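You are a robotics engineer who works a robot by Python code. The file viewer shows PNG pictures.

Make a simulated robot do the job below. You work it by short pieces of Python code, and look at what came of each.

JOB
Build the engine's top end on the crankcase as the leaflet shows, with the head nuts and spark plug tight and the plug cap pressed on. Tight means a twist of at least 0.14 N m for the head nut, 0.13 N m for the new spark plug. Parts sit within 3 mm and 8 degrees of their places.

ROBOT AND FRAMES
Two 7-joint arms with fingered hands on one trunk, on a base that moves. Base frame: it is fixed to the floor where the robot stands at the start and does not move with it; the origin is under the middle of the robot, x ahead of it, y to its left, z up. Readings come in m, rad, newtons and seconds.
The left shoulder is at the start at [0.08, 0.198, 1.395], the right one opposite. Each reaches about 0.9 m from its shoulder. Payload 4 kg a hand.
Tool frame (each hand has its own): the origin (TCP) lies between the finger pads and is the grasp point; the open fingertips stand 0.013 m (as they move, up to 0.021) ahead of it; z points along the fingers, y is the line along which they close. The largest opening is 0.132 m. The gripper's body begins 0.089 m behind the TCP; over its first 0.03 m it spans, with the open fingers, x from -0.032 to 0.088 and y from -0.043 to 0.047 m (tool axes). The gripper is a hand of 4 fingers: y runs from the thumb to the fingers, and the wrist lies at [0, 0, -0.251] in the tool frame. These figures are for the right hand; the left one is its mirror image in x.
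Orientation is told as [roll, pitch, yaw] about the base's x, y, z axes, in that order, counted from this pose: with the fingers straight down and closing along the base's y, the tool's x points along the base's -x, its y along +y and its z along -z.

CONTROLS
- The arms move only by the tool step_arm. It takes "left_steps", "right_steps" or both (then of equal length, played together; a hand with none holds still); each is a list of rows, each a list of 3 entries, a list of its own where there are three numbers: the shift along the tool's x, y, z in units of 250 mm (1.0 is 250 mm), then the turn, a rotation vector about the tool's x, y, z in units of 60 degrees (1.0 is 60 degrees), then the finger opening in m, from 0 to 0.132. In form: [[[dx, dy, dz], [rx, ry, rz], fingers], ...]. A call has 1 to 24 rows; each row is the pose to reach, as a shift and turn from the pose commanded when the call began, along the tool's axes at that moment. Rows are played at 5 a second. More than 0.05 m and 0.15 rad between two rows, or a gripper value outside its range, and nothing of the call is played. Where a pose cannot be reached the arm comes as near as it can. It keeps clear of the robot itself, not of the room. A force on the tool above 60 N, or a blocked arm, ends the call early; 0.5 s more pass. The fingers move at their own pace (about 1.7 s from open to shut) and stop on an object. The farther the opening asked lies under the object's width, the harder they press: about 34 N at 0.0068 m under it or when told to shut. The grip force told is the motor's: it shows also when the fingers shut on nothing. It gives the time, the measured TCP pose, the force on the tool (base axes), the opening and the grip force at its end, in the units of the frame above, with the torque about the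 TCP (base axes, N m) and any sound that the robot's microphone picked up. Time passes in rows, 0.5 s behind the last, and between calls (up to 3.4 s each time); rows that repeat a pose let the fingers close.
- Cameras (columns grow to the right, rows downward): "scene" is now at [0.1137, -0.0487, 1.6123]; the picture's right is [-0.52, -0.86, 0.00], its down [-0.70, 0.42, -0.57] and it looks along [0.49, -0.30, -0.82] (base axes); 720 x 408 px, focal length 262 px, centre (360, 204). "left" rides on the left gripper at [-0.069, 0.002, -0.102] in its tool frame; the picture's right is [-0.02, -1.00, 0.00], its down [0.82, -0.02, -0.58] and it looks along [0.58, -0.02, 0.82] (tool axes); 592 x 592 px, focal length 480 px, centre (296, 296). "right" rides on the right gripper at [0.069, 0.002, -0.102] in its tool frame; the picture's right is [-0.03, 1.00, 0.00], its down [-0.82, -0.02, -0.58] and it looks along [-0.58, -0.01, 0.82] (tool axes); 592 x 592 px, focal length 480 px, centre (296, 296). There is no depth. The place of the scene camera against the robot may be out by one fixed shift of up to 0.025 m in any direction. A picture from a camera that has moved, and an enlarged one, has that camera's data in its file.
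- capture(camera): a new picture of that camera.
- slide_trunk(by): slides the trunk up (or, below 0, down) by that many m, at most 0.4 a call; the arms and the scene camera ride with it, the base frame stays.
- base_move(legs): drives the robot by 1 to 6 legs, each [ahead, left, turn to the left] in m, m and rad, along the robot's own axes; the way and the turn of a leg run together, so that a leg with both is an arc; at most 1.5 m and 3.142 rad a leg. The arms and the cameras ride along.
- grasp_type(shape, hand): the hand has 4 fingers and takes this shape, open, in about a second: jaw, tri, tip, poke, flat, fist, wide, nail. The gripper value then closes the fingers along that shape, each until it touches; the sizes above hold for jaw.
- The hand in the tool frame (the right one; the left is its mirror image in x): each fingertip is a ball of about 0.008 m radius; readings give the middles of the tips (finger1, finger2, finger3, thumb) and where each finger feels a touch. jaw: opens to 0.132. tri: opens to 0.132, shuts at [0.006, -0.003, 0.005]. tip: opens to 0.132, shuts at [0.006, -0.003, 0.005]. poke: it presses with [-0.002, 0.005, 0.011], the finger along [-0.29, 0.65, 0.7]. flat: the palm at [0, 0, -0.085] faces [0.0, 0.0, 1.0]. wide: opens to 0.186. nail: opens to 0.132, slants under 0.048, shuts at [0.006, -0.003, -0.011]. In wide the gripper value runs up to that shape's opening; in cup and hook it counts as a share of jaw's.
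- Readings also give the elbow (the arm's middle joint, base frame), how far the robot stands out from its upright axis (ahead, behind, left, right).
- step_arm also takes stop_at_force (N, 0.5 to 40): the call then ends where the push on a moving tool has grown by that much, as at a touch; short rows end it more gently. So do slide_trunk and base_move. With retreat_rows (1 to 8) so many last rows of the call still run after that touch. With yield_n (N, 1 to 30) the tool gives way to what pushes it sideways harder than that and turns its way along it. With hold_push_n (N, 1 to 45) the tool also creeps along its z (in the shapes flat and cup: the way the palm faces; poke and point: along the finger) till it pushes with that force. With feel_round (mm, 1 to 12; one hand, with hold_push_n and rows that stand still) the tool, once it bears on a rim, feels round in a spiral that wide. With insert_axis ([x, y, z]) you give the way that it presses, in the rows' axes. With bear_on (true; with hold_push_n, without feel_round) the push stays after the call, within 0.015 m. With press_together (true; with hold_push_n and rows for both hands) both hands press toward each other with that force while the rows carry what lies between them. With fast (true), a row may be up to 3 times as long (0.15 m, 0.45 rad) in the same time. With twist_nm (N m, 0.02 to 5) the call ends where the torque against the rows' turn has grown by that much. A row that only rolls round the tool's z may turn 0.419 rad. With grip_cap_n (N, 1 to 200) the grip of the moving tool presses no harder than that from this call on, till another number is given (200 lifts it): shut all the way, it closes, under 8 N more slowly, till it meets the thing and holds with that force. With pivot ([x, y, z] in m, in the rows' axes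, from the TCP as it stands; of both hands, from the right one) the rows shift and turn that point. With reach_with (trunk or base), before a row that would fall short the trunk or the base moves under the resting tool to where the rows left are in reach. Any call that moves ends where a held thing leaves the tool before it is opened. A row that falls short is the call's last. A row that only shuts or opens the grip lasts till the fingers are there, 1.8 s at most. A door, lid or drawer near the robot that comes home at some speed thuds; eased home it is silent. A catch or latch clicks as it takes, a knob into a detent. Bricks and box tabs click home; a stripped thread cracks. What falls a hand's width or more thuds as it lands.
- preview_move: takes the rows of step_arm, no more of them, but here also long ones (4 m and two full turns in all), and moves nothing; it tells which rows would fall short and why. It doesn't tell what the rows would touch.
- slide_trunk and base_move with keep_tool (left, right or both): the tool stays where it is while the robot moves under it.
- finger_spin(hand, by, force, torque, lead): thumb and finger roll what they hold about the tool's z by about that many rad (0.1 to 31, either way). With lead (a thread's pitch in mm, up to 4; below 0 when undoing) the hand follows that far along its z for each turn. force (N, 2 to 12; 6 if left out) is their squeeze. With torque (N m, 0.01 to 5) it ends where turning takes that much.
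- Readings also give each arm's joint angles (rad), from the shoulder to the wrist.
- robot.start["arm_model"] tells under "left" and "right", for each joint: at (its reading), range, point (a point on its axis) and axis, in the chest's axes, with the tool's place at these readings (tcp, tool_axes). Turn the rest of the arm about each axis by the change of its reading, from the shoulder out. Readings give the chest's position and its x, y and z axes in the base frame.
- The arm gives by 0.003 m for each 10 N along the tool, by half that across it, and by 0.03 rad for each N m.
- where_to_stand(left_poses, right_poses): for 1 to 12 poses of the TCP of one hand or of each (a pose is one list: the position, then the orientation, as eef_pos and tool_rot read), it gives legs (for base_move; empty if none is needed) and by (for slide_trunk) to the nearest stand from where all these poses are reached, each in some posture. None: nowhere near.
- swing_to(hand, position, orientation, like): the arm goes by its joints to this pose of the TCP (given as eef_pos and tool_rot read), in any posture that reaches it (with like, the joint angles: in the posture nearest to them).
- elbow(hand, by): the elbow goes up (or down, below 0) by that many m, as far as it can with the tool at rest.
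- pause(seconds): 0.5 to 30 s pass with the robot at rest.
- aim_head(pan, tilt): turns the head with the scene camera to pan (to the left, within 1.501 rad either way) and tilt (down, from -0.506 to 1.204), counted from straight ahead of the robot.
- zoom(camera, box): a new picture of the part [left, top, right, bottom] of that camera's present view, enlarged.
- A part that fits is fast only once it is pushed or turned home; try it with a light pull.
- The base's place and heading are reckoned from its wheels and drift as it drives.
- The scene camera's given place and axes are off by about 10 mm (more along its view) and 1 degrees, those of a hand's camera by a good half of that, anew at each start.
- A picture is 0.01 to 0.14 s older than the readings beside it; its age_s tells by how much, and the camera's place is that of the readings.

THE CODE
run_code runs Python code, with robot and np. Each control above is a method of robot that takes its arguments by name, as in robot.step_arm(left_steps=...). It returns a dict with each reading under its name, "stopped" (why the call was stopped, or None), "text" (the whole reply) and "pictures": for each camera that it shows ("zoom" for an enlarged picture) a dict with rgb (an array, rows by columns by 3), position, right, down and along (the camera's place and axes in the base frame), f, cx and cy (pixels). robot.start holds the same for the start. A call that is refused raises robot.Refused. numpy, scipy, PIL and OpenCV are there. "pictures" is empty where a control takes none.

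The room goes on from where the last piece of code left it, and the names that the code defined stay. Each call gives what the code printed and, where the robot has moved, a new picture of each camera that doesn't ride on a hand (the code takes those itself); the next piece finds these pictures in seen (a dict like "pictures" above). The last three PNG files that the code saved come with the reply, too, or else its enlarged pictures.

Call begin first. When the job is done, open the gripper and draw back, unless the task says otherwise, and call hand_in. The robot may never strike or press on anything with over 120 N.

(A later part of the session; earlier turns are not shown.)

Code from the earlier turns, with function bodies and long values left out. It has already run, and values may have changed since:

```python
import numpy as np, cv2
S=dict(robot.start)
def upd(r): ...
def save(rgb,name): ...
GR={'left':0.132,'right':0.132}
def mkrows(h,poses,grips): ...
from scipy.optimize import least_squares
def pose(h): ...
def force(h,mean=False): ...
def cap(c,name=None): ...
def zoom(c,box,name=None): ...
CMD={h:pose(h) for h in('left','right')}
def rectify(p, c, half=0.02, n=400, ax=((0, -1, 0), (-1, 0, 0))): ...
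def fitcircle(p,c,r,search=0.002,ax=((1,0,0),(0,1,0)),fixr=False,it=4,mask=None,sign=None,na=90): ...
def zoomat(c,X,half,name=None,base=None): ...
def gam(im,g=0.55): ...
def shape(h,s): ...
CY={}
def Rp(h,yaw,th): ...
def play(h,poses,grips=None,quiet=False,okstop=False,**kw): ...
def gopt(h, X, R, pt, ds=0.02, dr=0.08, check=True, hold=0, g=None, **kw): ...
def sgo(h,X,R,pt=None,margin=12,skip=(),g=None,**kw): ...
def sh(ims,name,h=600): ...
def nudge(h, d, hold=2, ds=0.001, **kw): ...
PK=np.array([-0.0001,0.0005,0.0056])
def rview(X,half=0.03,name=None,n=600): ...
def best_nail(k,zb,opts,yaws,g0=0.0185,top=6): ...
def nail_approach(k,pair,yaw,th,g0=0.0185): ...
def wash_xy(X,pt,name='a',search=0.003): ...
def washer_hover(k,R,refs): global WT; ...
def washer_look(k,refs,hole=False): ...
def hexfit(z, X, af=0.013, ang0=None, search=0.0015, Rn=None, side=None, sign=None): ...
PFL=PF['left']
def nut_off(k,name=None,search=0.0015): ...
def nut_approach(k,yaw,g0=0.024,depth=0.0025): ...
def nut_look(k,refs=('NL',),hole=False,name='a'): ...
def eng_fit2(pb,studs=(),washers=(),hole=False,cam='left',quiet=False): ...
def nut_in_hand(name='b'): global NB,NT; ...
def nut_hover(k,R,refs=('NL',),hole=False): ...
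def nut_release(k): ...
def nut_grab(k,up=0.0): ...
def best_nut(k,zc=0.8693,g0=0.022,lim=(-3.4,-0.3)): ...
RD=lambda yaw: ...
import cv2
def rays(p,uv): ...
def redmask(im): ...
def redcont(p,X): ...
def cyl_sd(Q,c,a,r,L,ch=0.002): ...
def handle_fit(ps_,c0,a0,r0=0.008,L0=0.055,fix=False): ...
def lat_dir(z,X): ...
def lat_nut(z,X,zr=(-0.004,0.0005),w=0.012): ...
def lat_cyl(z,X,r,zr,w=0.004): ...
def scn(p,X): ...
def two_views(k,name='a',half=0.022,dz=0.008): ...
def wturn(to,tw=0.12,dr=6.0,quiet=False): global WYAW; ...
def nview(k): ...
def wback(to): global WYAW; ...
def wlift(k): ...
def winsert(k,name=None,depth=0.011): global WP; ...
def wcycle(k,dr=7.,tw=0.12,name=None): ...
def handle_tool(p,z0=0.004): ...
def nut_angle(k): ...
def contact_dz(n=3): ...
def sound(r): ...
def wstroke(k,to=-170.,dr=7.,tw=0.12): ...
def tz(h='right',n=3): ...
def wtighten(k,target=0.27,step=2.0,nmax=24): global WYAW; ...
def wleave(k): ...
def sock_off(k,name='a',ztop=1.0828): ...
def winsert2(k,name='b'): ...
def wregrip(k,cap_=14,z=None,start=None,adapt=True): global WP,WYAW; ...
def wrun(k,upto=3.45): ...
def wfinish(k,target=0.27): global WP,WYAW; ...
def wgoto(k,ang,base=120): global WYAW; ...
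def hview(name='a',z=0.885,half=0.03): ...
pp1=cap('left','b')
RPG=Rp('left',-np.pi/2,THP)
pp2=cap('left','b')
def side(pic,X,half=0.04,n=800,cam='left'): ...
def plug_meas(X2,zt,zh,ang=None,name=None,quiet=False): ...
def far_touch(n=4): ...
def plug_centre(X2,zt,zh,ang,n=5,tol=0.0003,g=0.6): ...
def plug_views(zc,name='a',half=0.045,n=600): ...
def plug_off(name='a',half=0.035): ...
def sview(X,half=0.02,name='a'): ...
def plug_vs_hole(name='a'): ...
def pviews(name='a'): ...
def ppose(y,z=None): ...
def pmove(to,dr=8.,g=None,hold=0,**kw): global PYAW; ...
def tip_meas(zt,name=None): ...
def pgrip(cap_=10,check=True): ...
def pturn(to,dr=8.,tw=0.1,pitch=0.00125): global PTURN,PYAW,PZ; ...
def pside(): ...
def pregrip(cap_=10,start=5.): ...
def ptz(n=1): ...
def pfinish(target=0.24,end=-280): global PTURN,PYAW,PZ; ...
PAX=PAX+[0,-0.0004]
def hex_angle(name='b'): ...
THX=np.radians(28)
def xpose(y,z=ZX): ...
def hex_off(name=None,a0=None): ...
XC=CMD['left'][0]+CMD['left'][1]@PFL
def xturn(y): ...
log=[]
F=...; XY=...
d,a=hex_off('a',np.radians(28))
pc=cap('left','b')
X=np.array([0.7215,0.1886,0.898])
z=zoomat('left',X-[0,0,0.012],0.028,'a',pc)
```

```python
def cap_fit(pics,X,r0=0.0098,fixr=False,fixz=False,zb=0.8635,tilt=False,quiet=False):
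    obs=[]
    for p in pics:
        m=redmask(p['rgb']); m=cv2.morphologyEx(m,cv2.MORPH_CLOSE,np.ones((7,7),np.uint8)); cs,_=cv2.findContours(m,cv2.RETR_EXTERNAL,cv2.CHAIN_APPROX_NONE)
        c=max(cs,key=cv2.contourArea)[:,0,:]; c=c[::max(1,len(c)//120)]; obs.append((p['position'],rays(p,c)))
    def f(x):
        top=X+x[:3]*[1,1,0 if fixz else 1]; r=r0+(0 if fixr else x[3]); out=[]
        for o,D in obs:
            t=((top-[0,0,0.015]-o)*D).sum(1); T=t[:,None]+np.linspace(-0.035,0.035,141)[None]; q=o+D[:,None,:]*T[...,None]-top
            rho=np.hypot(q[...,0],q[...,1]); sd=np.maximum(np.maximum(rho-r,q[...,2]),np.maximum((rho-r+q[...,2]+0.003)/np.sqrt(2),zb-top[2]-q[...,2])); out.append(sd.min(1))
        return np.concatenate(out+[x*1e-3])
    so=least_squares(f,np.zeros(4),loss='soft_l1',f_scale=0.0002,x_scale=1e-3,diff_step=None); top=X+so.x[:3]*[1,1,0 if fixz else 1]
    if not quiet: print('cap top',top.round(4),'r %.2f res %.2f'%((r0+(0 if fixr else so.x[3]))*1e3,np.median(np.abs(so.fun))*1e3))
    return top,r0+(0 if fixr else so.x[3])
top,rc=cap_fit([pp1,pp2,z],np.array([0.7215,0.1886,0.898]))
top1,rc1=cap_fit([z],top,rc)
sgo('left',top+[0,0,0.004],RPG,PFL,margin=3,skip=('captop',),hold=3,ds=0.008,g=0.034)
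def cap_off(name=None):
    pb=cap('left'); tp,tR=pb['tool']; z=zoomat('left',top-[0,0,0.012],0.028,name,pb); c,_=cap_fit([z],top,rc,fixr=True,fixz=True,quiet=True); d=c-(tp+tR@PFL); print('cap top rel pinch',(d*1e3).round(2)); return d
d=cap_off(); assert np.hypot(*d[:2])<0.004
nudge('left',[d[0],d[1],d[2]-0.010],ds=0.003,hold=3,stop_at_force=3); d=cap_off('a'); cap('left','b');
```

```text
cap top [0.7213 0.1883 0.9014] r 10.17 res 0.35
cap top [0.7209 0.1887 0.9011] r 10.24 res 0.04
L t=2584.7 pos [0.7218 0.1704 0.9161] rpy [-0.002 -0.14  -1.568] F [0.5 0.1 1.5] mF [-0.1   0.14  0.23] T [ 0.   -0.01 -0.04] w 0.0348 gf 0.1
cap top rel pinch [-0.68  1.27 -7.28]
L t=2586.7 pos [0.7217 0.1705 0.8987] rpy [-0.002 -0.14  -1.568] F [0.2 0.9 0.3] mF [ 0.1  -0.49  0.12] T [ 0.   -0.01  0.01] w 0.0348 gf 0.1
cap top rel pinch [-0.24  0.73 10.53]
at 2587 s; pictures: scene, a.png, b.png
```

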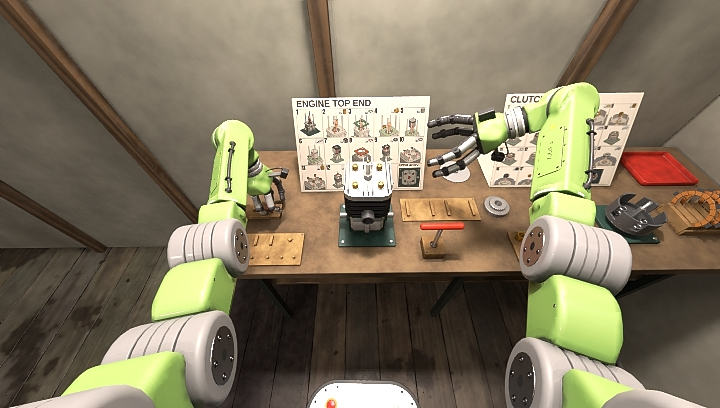

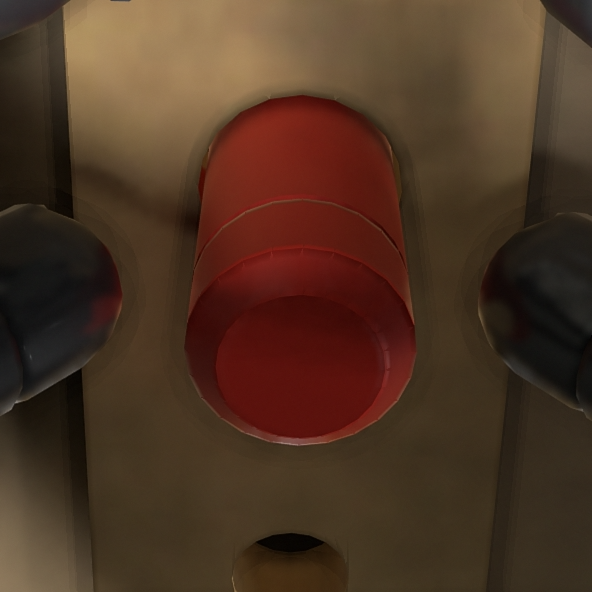

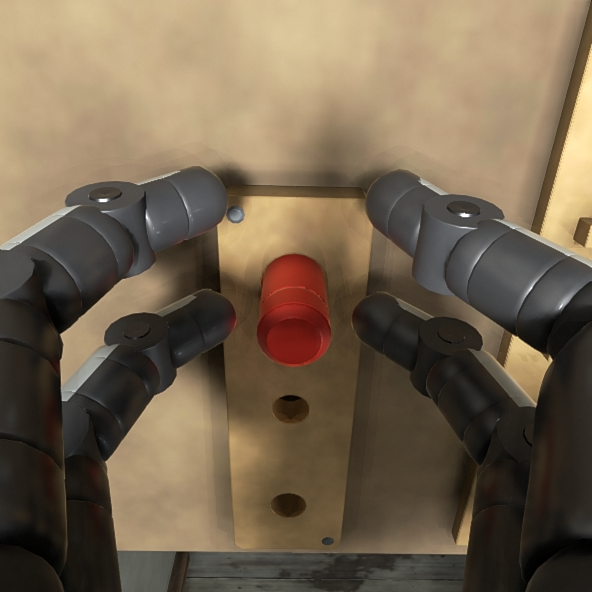

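```python
for j in range(3):
    for i in range(4):
        if abs(d[1])<0.00035 and abs(d[0])<0.0008: break
        nudge('left',[0.7*d[0],0.7*d[1],0],hold=2,quiet=True); d=cap_off()
    play('left',[CMD['left']]*2,0.0,grip_cap_n=7,quiet=True)
    dx=far_touch(3)
    if abs(dx)<0.0006: break
    play('left',[CMD['left']]*2,0.032,quiet=True); nudge('left',[0,dx,0],hold=2,quiet=True); d=np.zeros(3)
d=cap_off('a')
```

```text
cap top rel pinch [ 0.19 -0.91 11.32]
cap top rel pinch [-0.29  0.18 11.34]
touch [[19.9, 10.0, 5.1], [19.0, -10.1, 4.3]] tips [[17.6, 16.0, 4.7], [18.2, -16.1, 5.1]] dx 1.55 F [ 0.1  0.5 -0.1]
touch [[17.9, 10.0, 4.9], [18.2, -11.0, 5.3]] tips [[18.4, 15.9, 5.2], [17.2, -15.8, 5.2]] dx 0.25 F [ 0.1 -0.3 -0.3]
cap top rel pinch [-0.18 -1.34 11.98]
at 2602 s; pictures: scene, a.png
```

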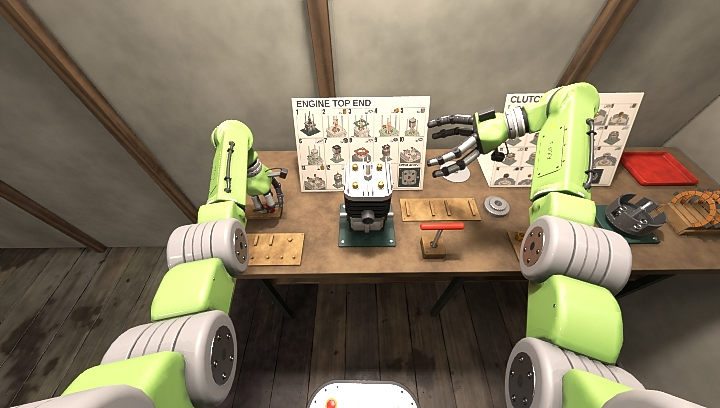

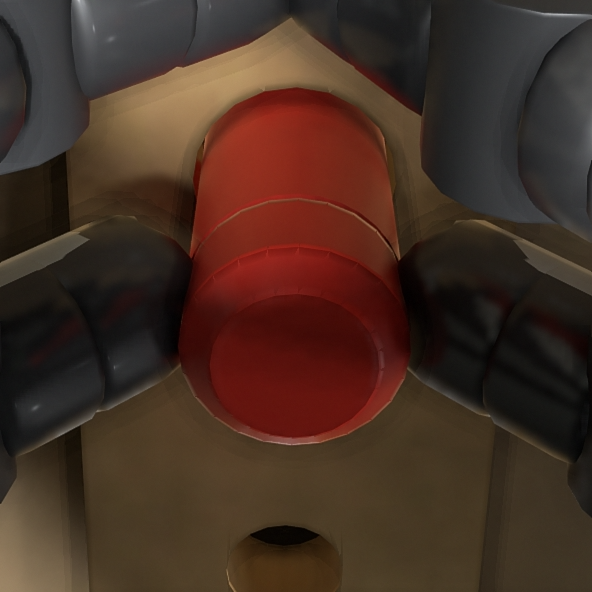

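```python
r=nudge('left',[0,0,0.03],ds=0.002,hold=1,stop_at_force=4); assert not r['stopped']
CY.pop('captop',None)
sgo('left',np.array([0.70,0.18,1.0]),RPG,PFL,margin=10,ds=0.02)
r=upd(robot.slide_trunk(by=0.07,keep_tool='both')); CMD['left']=pose('left'); CMD['right']=pose('right'); print(S['trunk travel left (down, up)'])
sgo('left',np.array([0.67,0.06,1.175]),RPG,PFL,margin=10,ds=0.025)
sgo('left',np.r_[PAX,1.175],RPG,PFL,margin=10,ds=0.02,hold=2)
def cviews(zc=1.13,name='a',half=0.04):
    X=np.r_[PAX,zc]; zr=zoomat('right',X,half*1.2,None,cap('right')); ps_=cap('scene'); Xs=scn(ps_,X); zs_=zoomat('scene',Xs,half*1.3,None,ps_)
    sh([gam(rectify(z,X_,half,600,(lat_dir(z,X_),(0,0,-1))),0.7) for z,X_ in ((zr,X),(zs_,Xs))],name); return zr,zs_
cviews(); cap('left','b');
```

```text
L t=2605.1 pos [0.7222 0.173  0.9281] rpy [-0.002 -0.14  -1.568] F [ 0.6 -0.4 -1.1]  T [ 0.01 -0.01 -0.01] w 0.0059 gf 6.8
   | left_touch: [-, [0.0176, 0.0095, 0.0053], [0.0174, -0.0111, 0.0048], -]
L t=2606.7 pos [0.6968 0.1629 1.007 ] rpy [ 0.    -0.138 -1.568] F [-0.1  0.4 -0.1]  T [-0.03 -0.02 -0.02] w 0.0059 gf 6.8
   | left_touch: [-, [0.0182, 0.0093, 0.0054], [0.0188, -0.0106, 0.0048], -]
[-0.758, 0.082]
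L t=2611.9 pos [0.67   0.0418 1.1809] rpy [ 0.    -0.135 -1.568] F [-0.1 -0.   0.2]  T [-0.    0.01  0.01] w 0.0059 gf 6.9
   | left_touch: [-, [0.018, 0.0098, 0.0043], [0.0192, -0.0113, 0.0046], -]
L t=2614.5 pos [ 0.6676 -0.1319  1.1857] rpy [-0.002 -0.142 -1.566] F [-0.6  0.2 -0.7] mF [ 0.5  -0.38  0.04] T [-0.04  0.01 -0.01] w 0.0053 gf 6.8
   | left_touch: [-, [0.019, 0.01, 0.0049], [0.0182, -0.01, 0.0042], -]
at 2615 s; pictures: scene, a.png, b.png
```

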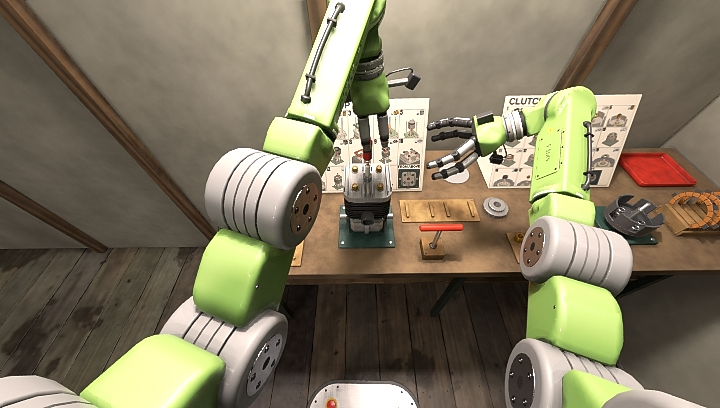

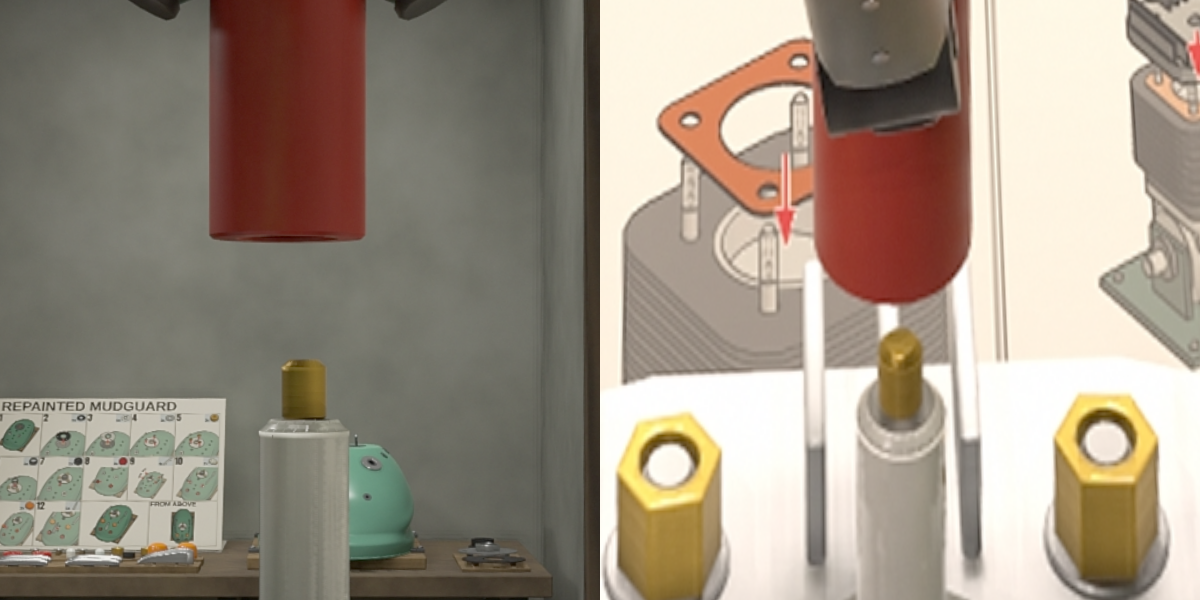

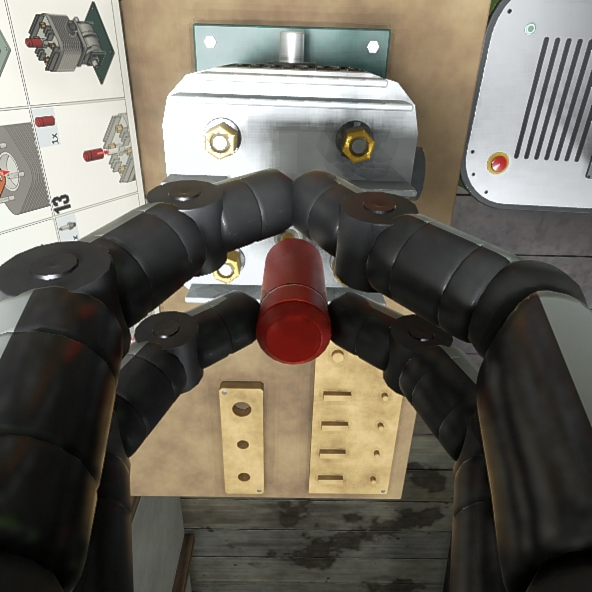

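```python
nudge('left',[0.0022,-0.0011,0],ds=0.002,hold=1,quiet=True)
nudge('left',[0,0,-0.0205],ds=0.002,hold=3,stop_at_force=2.5)
cviews(1.115,half=0.025);
```

```text
L t=2619.1 pos [ 0.6689 -0.133   1.1656] rpy [-0.002 -0.14  -1.566] F [-0.7 -0.5 -0.8] mF [ 0.04 -0.03 -0.07] T [0.03 0.02 0.02] w 0.0053 gf 7.1
   | left_touch: [-, [0.0175, 0.0095, 0.0055], [0.0184, -0.0112, 0.0053], -]
at 2619 s; pictures: scene, a.png
```

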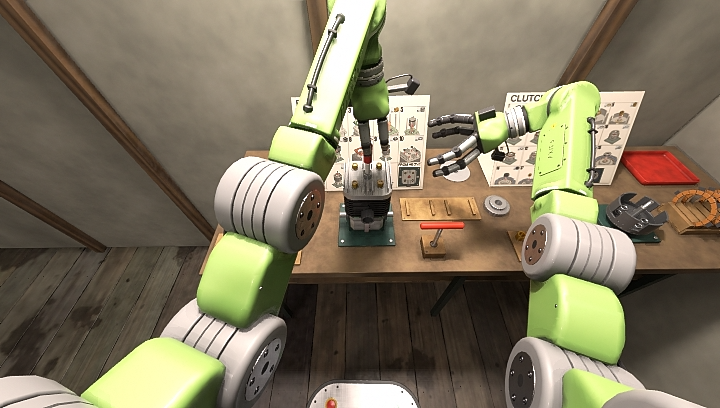

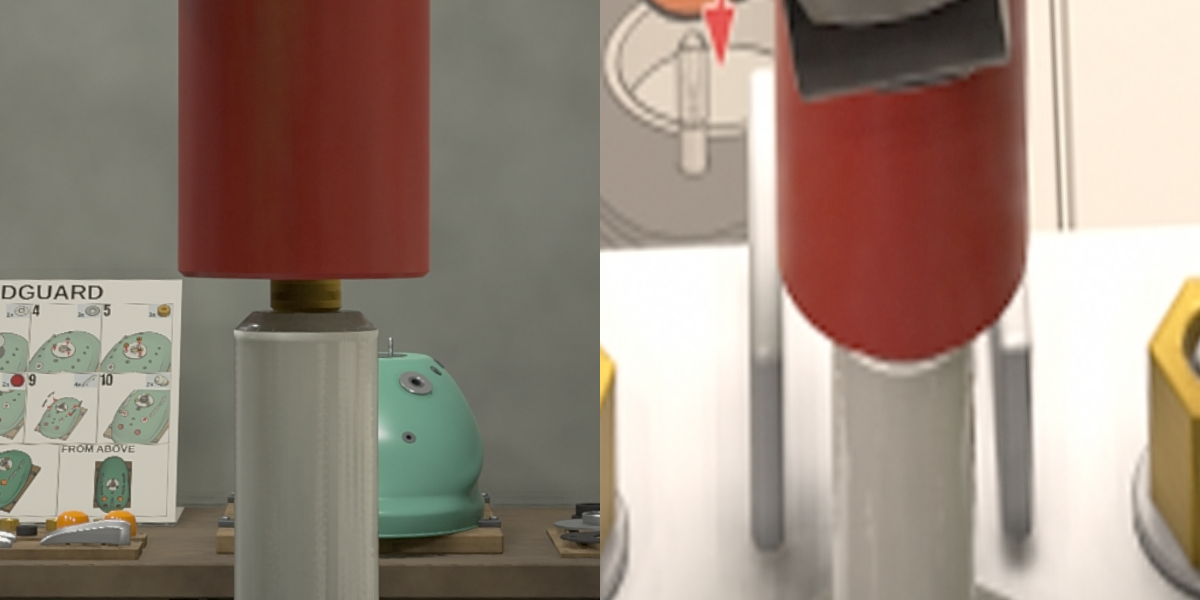

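```python
z0=CMD['left'][0][2]
r=nudge('left',[0.0001,0,-0.008],ds=0.0007,hold=0,stop_at_force=2.5,quiet=True)
for i in range(9):
    if r['stopped'] or force('left')[2]>2.5: break
    r=nudge('left',[0,0,-0.003],ds=0.0007,hold=1,stop_at_force=2.5,quiet=True); print('%.1f'%((CMD['left'][0][2]-z0)*1e3),force('left').round(1),sound(r))
print('went',(CMD['left'][0][2]-z0)*1e3)
cviews(1.105,half=0.035);
```

```text
-11.0 [-0.2  0.1 -0.1] []
-14.0 [ 0.1  0.4 -0.1] []
-17.0 [ 0.  -0.5 -0.5] []
-20.0 [-0.1 -0.3  0.2] []
-23.0 [0.1 0.2 0.3] []
-26.0 [ 0.6 -0.6 -0.8] []
-29.0 [ 0.6 -0.3  0. ] []
-32.0 [ 0.2  0.  -0.5] []
   (cmd reset; err 0.0056 0.004)
L t=2634.6 pos [ 0.668  -0.1335  1.1319] rpy [-0.002 -0.14  -1.566] F [0.7 0.2 0.4]  T [ 0.01 -0.02 -0.03] w 0.0053 gf 7.0
   | left_touch: [-, [0.0178, 0.01, 0.0046], [0.0193, -0.0114, 0.005], -] | stopped in row 4 (left hand): the force on the tool changed by as much as was asked; the commanded pose now lies on the row's line, as far along as the tool got
-30.1 [0.7 0.2 0.4] []
went -30.056456160989285
at 2635 s; pictures: scene, a.png
```

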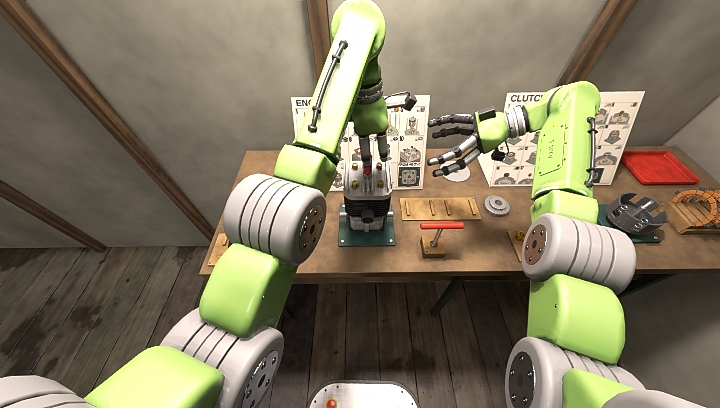

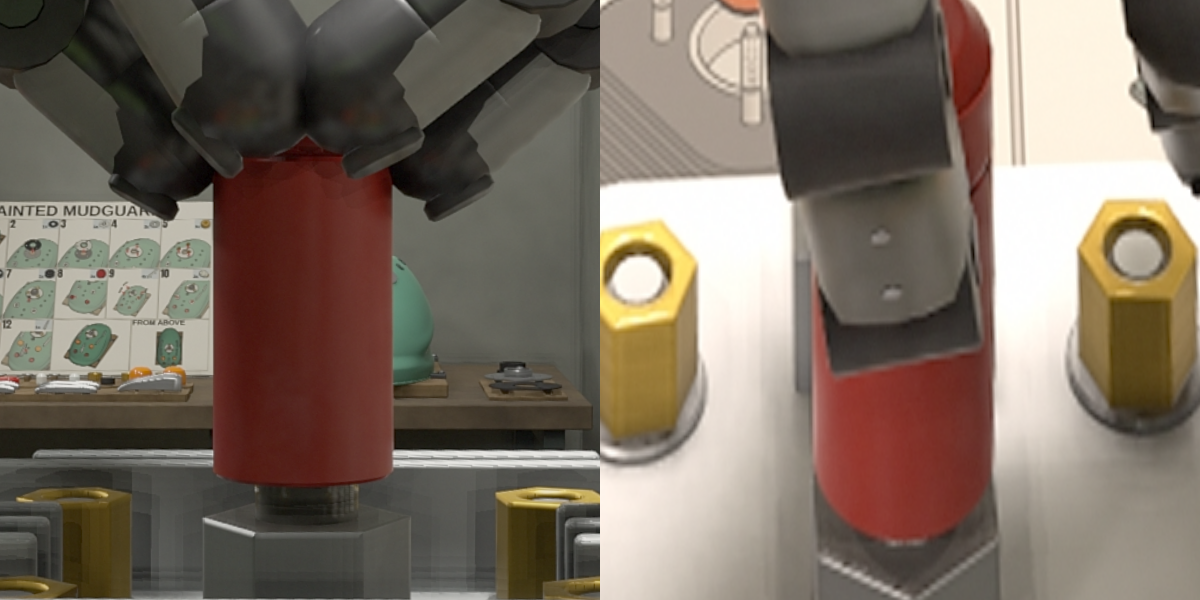

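```python
play('left',[CMD['left']]*3,0.04)
nudge('left',[0,0,0.045],ds=0.008,hold=0)
shape('left','poke'); print(S['left_fingertips']); print(PK)
zr,zs_=cviews(1.125,half=0.05); cap('left','b');
```

```text
L t=2635.9 pos [ 0.6679 -0.1324  1.1326] rpy [-0.002 -0.14  -1.566] F [0.8 0.7 0.2] mF [ 0.29 -0.    0.27] T [ 0.01 -0.03 -0.02] w 0.039 gf 0.0
L t=2637.8 pos [ 0.6678 -0.1328  1.1765] rpy [-0.003 -0.14  -1.566] F [ 0.  -0.1 -0.9]  T [ 0.02  0.07 -0.01] w 0.039 gf 0.1
[[-0.0183, 0.0102, -0.0321], [0.0189, 0.009, -0.0315], [0.018, -0.0087, -0.0294], [-0.0005, 0.0022, 0.006]]
[-0.0001  0.0005  0.0056]
at 2639 s; pictures: scene, a.png, b.png
```

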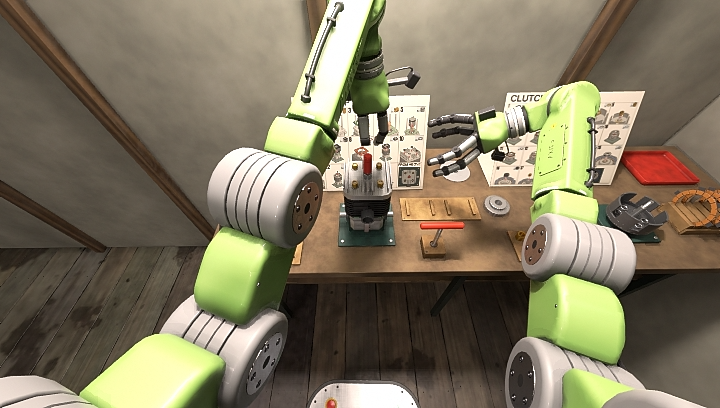

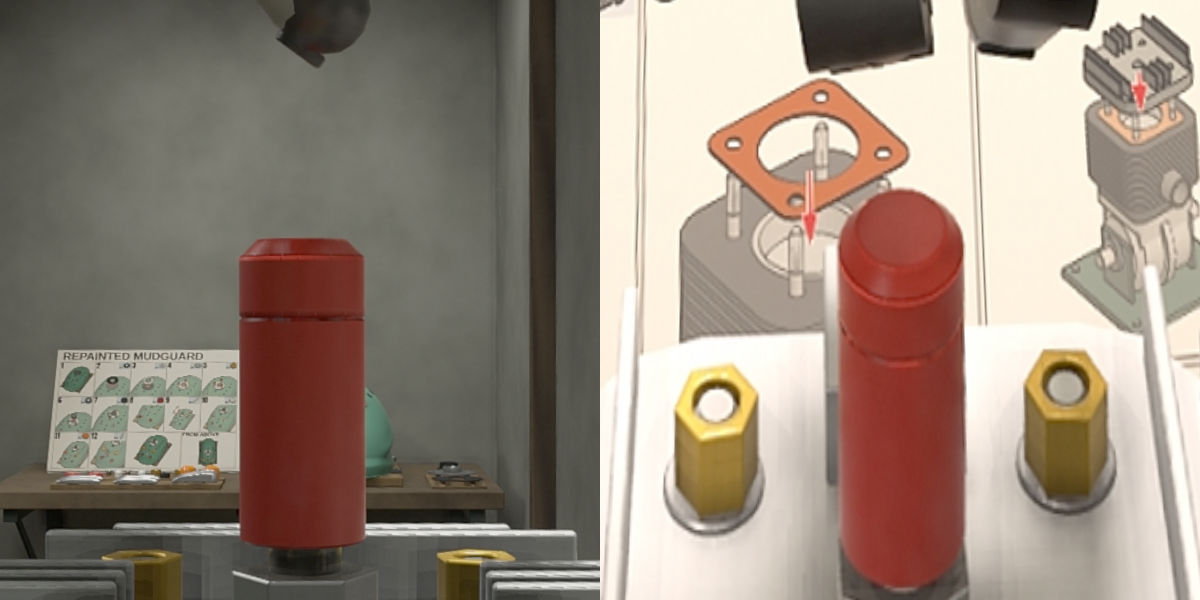

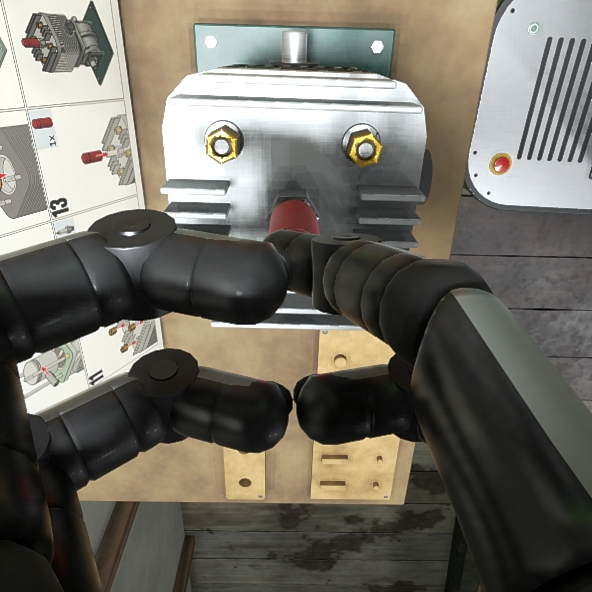

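```python
NK=np.array([0,0.001,0.0158])
gopt('left',np.r_[PAX,1.150],RD(-90),NK,ds=0.008,dr=0.05)
gopt('left',np.r_[PAX,1.1395],RD(-90),NK,ds=0.002,hold=3,stop_at_force=2.5)
cviews(1.13,half=0.03);
```

```text
L t=2640.4 pos [ 0.6685 -0.1146  1.1661] rpy [-0.002 -0.009 -1.573] F [ 0.1 -0.2  0.1]  T [0.01 0.02 0.02] w 0.0001 gf 0.0
L t=2642.4 pos [ 0.6671 -0.1172  1.1563] rpy [-0.001  0.005 -1.576] F [0.4 0.1 0.4] mF [0.28 0.19 0.33] T [-0.01  0.02  0.  ] w 0.0001 gf 0.0
at 2642 s; pictures: scene, a.png
```

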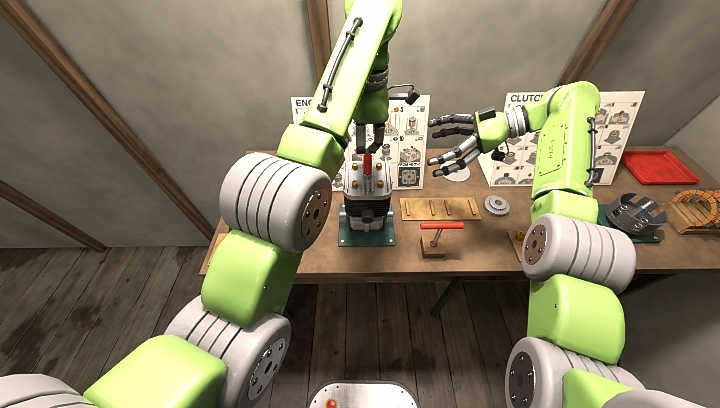

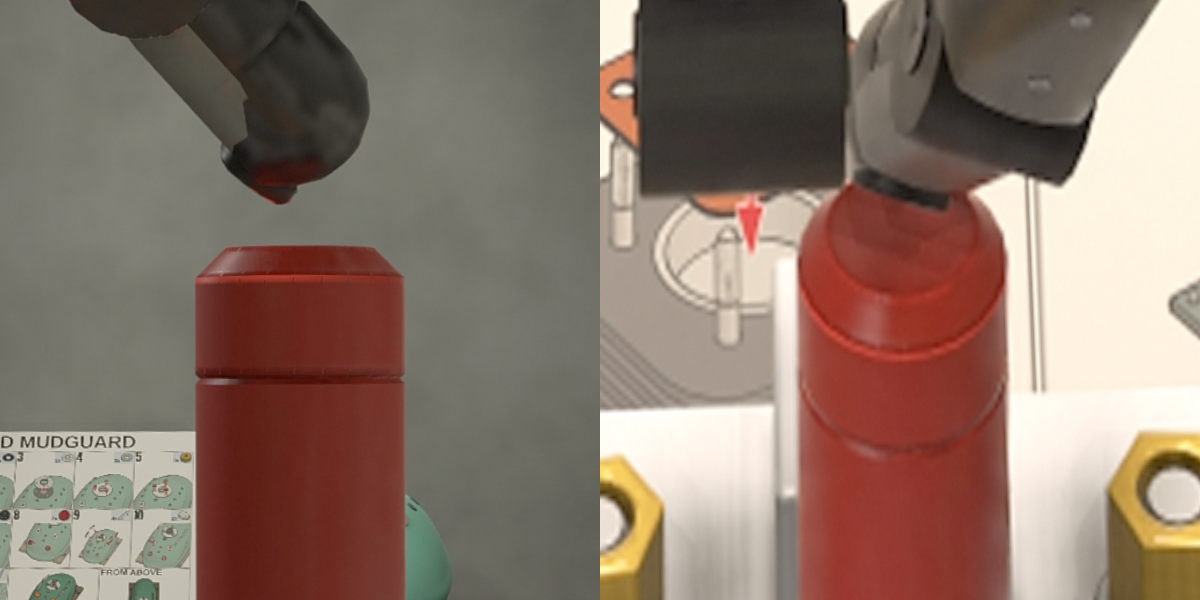

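```python
nudge('left',[0.0018,0.003,0],hold=1,quiet=True)
z0=CMD['left'][0][2]; base=CMD['left'][0].copy(); Rk=CMD['left'][1].copy()
nudge('left',[0,0,-0.003],ds=0.001,hold=1,quiet=True); log=[]
for i in range(26):
    dz=0.003+0.0005*(i+1); r=upd(robot.step_arm(left_steps=mkrows('left',[(base-[0,0,dz],Rk)],[GR['left']]))); CMD['left']=(base-[0,0,dz],Rk); F=force('left')
    log.append('%.1f:%.1f'%(dz*1e3,F[2])); s=sound(r)
    if s or r['stopped']: print(dz,s,r['stopped']); break
    if np.linalg.norm(F)>24: break
print(' '.join(log),F.round(1)); cviews(1.11,half=0.035);
```

```text
0.01 ['heard: snap'] None
3.5:-1.0 4.0:0.5 4.5:1.2 5.0:1.3 5.5:2.7 6.0:4.6 6.5:4.0 7.0:5.1 7.5:5.2 8.0:8.1 8.5:7.7 9.0:7.7 9.5:9.4 10.0:8.9 [0.  1.2 8.9]
at 2651 s; pictures: scene, a.png
```

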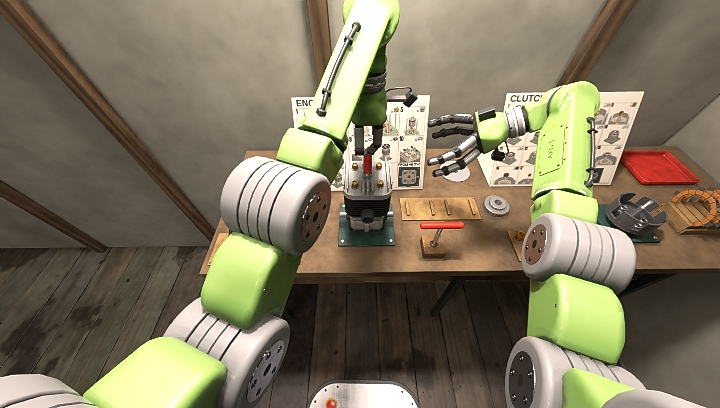

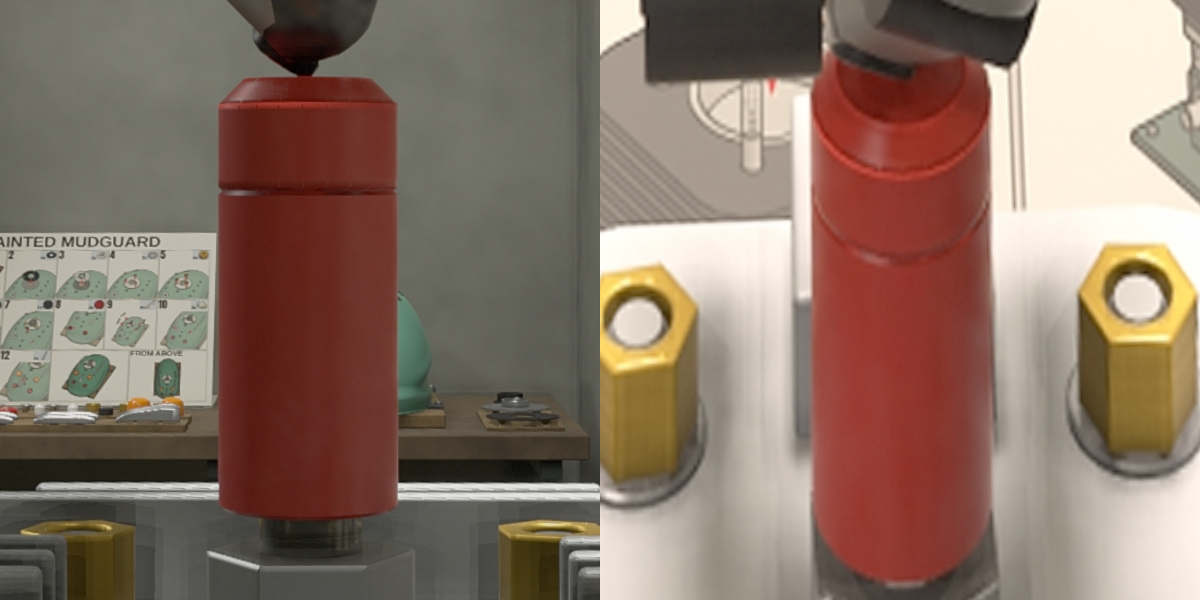

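```python
log=[]
for i in range(10):
    dz+=0.0006; r=upd(robot.step_arm(left_steps=mkrows('left',[(base-[0,0,dz],Rk)],[GR['left']]))); CMD['left']=(base-[0,0,dz],Rk); F=force('left')
    log.append('%.1f:%.1f'%(dz*1e3,F[2])); s=sound(r)
    if s or r['stopped']: print(dz,s,r['stopped'])
    if r['stopped'] or np.linalg.norm(F)>14: break
print(' '.join(log),F.round(1)); cviews(1.11,half=0.035,name='b')
nudge('left',[0,0,0.04],ds=0.003,hold=1)
cviews(1.11,half=0.035)
pb=cap('left'); z=zoom('left',[0,60,200,260],'c')
```

```text
10.6:10.9 11.2:12.6 11.8:13.7 12.4:15.6 [-2.2 -0.5 15.6]
L t=2656.1 pos [ 0.6699 -0.1143  1.1826] rpy [ 0.     0.004 -1.574] F [-0.7 -0.2 -0.1]  T [ 0.01 -0.01  0.01] w 0.0001 gf 0.2
at 2656 s; pictures: scene, b.png, a.png, c.png
```

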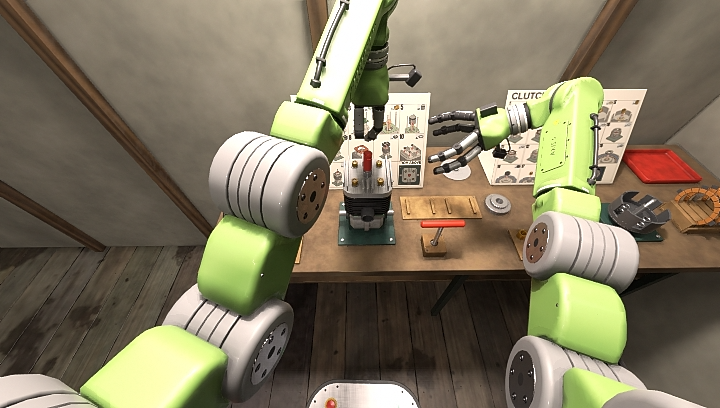

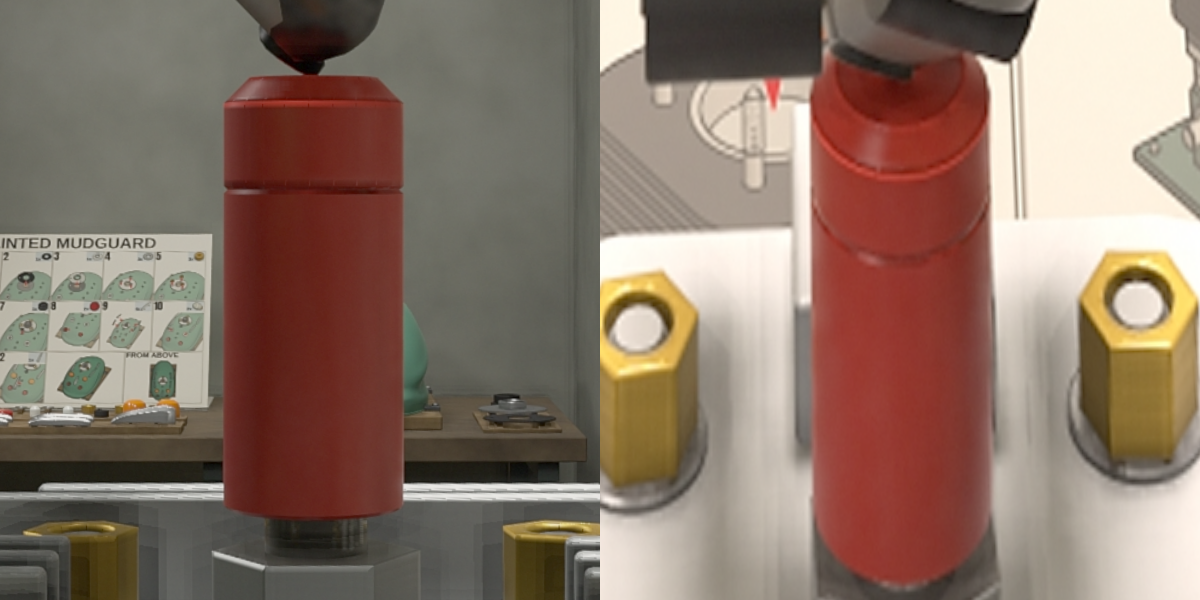

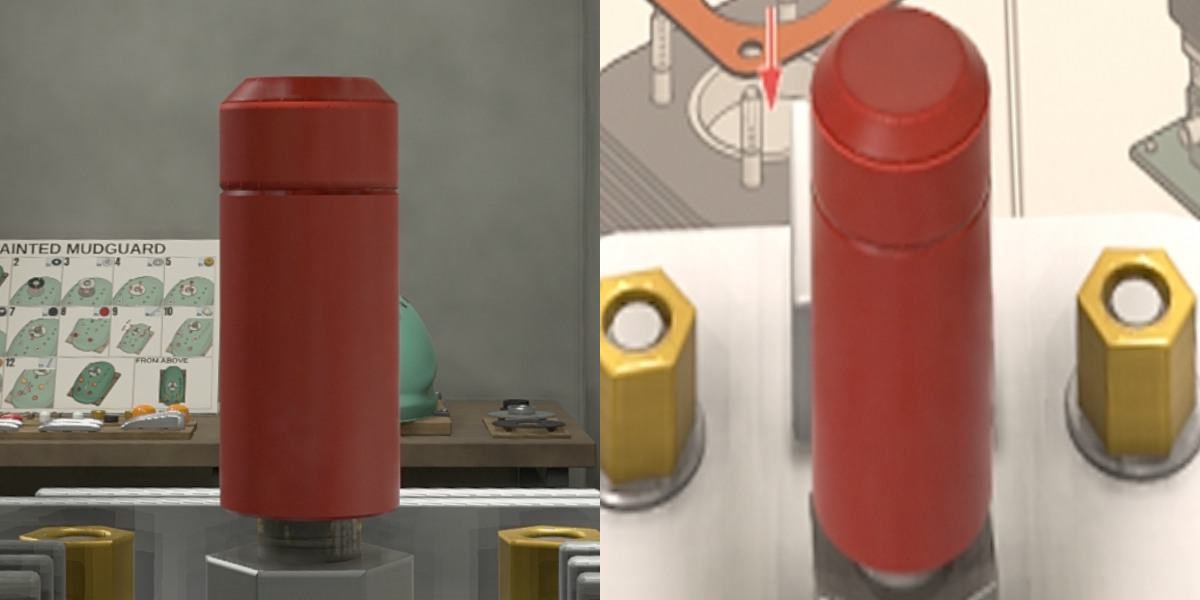

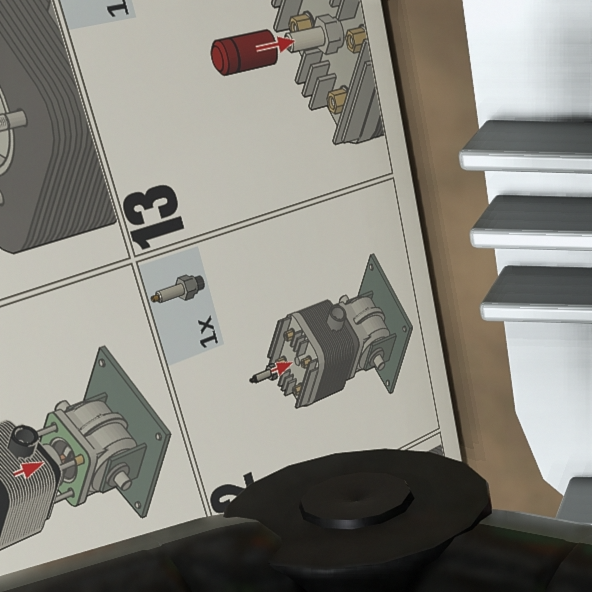

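```python
print(pose('left')); print(pose('right'))
cviews(1.115,'capfinal',0.05)
```

```text
(array([ 0.6699, -0.1143,  1.1826]), array([[ 0.0027,  1.    ,  0.    ],
       [ 1.    , -0.0027,  0.004 ],
       [ 0.004 , -0.    , -1.    ]]))
(array([ 0.6966, -0.2768,  1.1334]), array([[-0.0841, -0.9846,  0.1532],
       [-0.486 ,  0.1747,  0.8563],
       [-0.8699, -0.0025, -0.4932]]))
at 2656 s; pictures: capfinal.png
```

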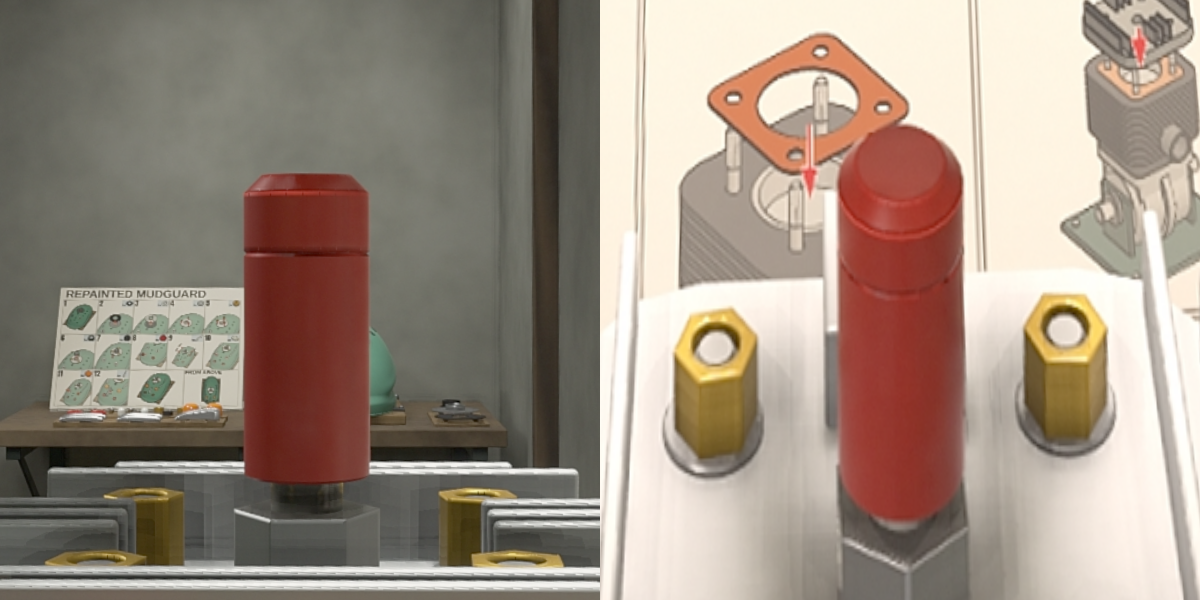

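```python
p=cap('scene'); print(p['position'],p['along'])
from PIL import Image
Image.fromarray(p['rgb']).resize((1440,816),Image.LANCZOS).save('scene_now.png')
```

```text
[ 0.2089 -0.101   1.5495] [ 0.6168 -0.0185 -0.7869]
at 2656 s; pictures: scene_now.png
```

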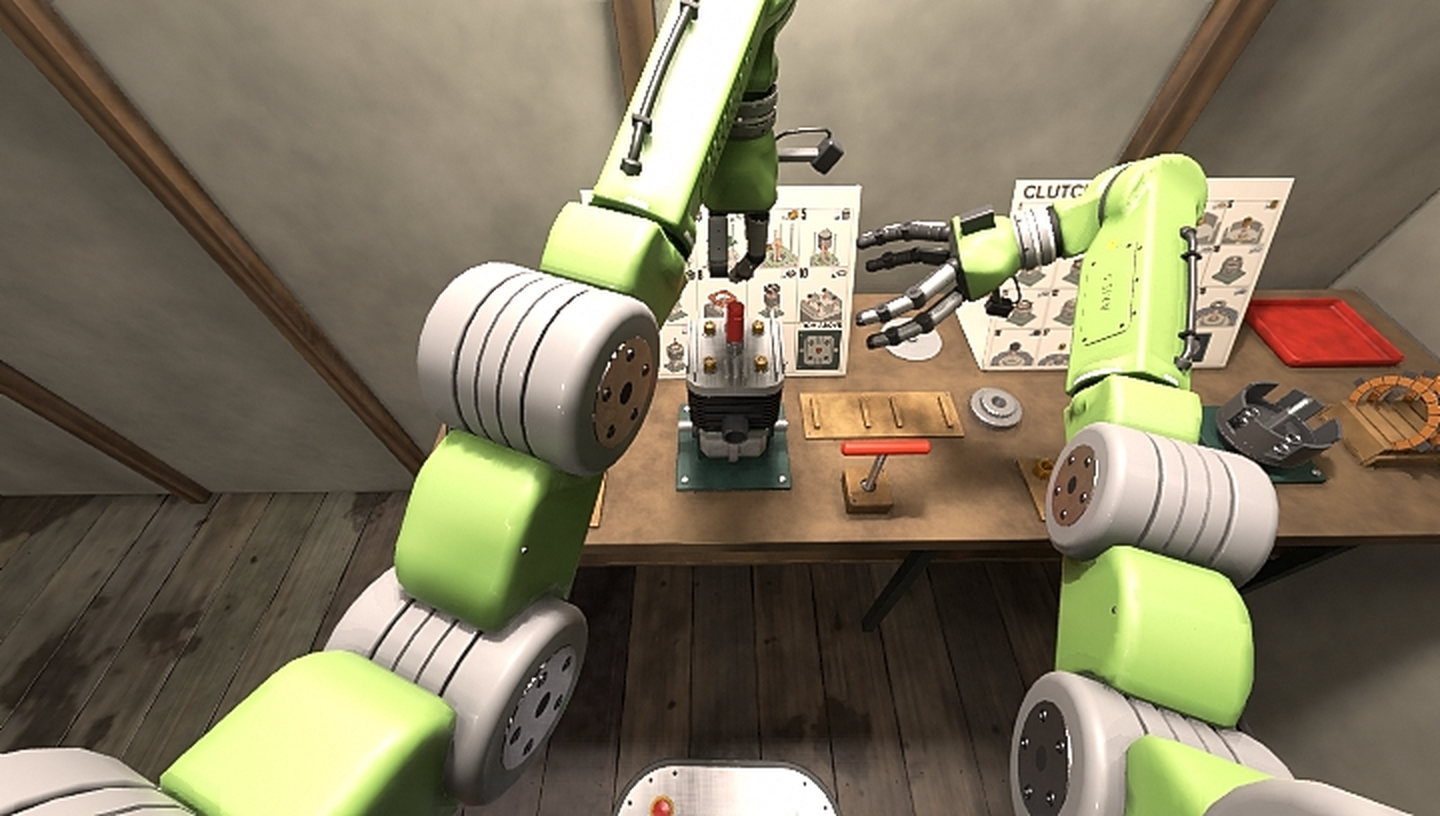

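```python
for i in range(3):
    im=Image.open(f'leaf{i}.png'); print(im.size); im.save(f'lv{i}.png')
```

```text
(1120, 1120)
(1120, 1120)
(1120, 1120)
at 2656 s; pictures: lv0.png, lv1.png, lv2.png
```

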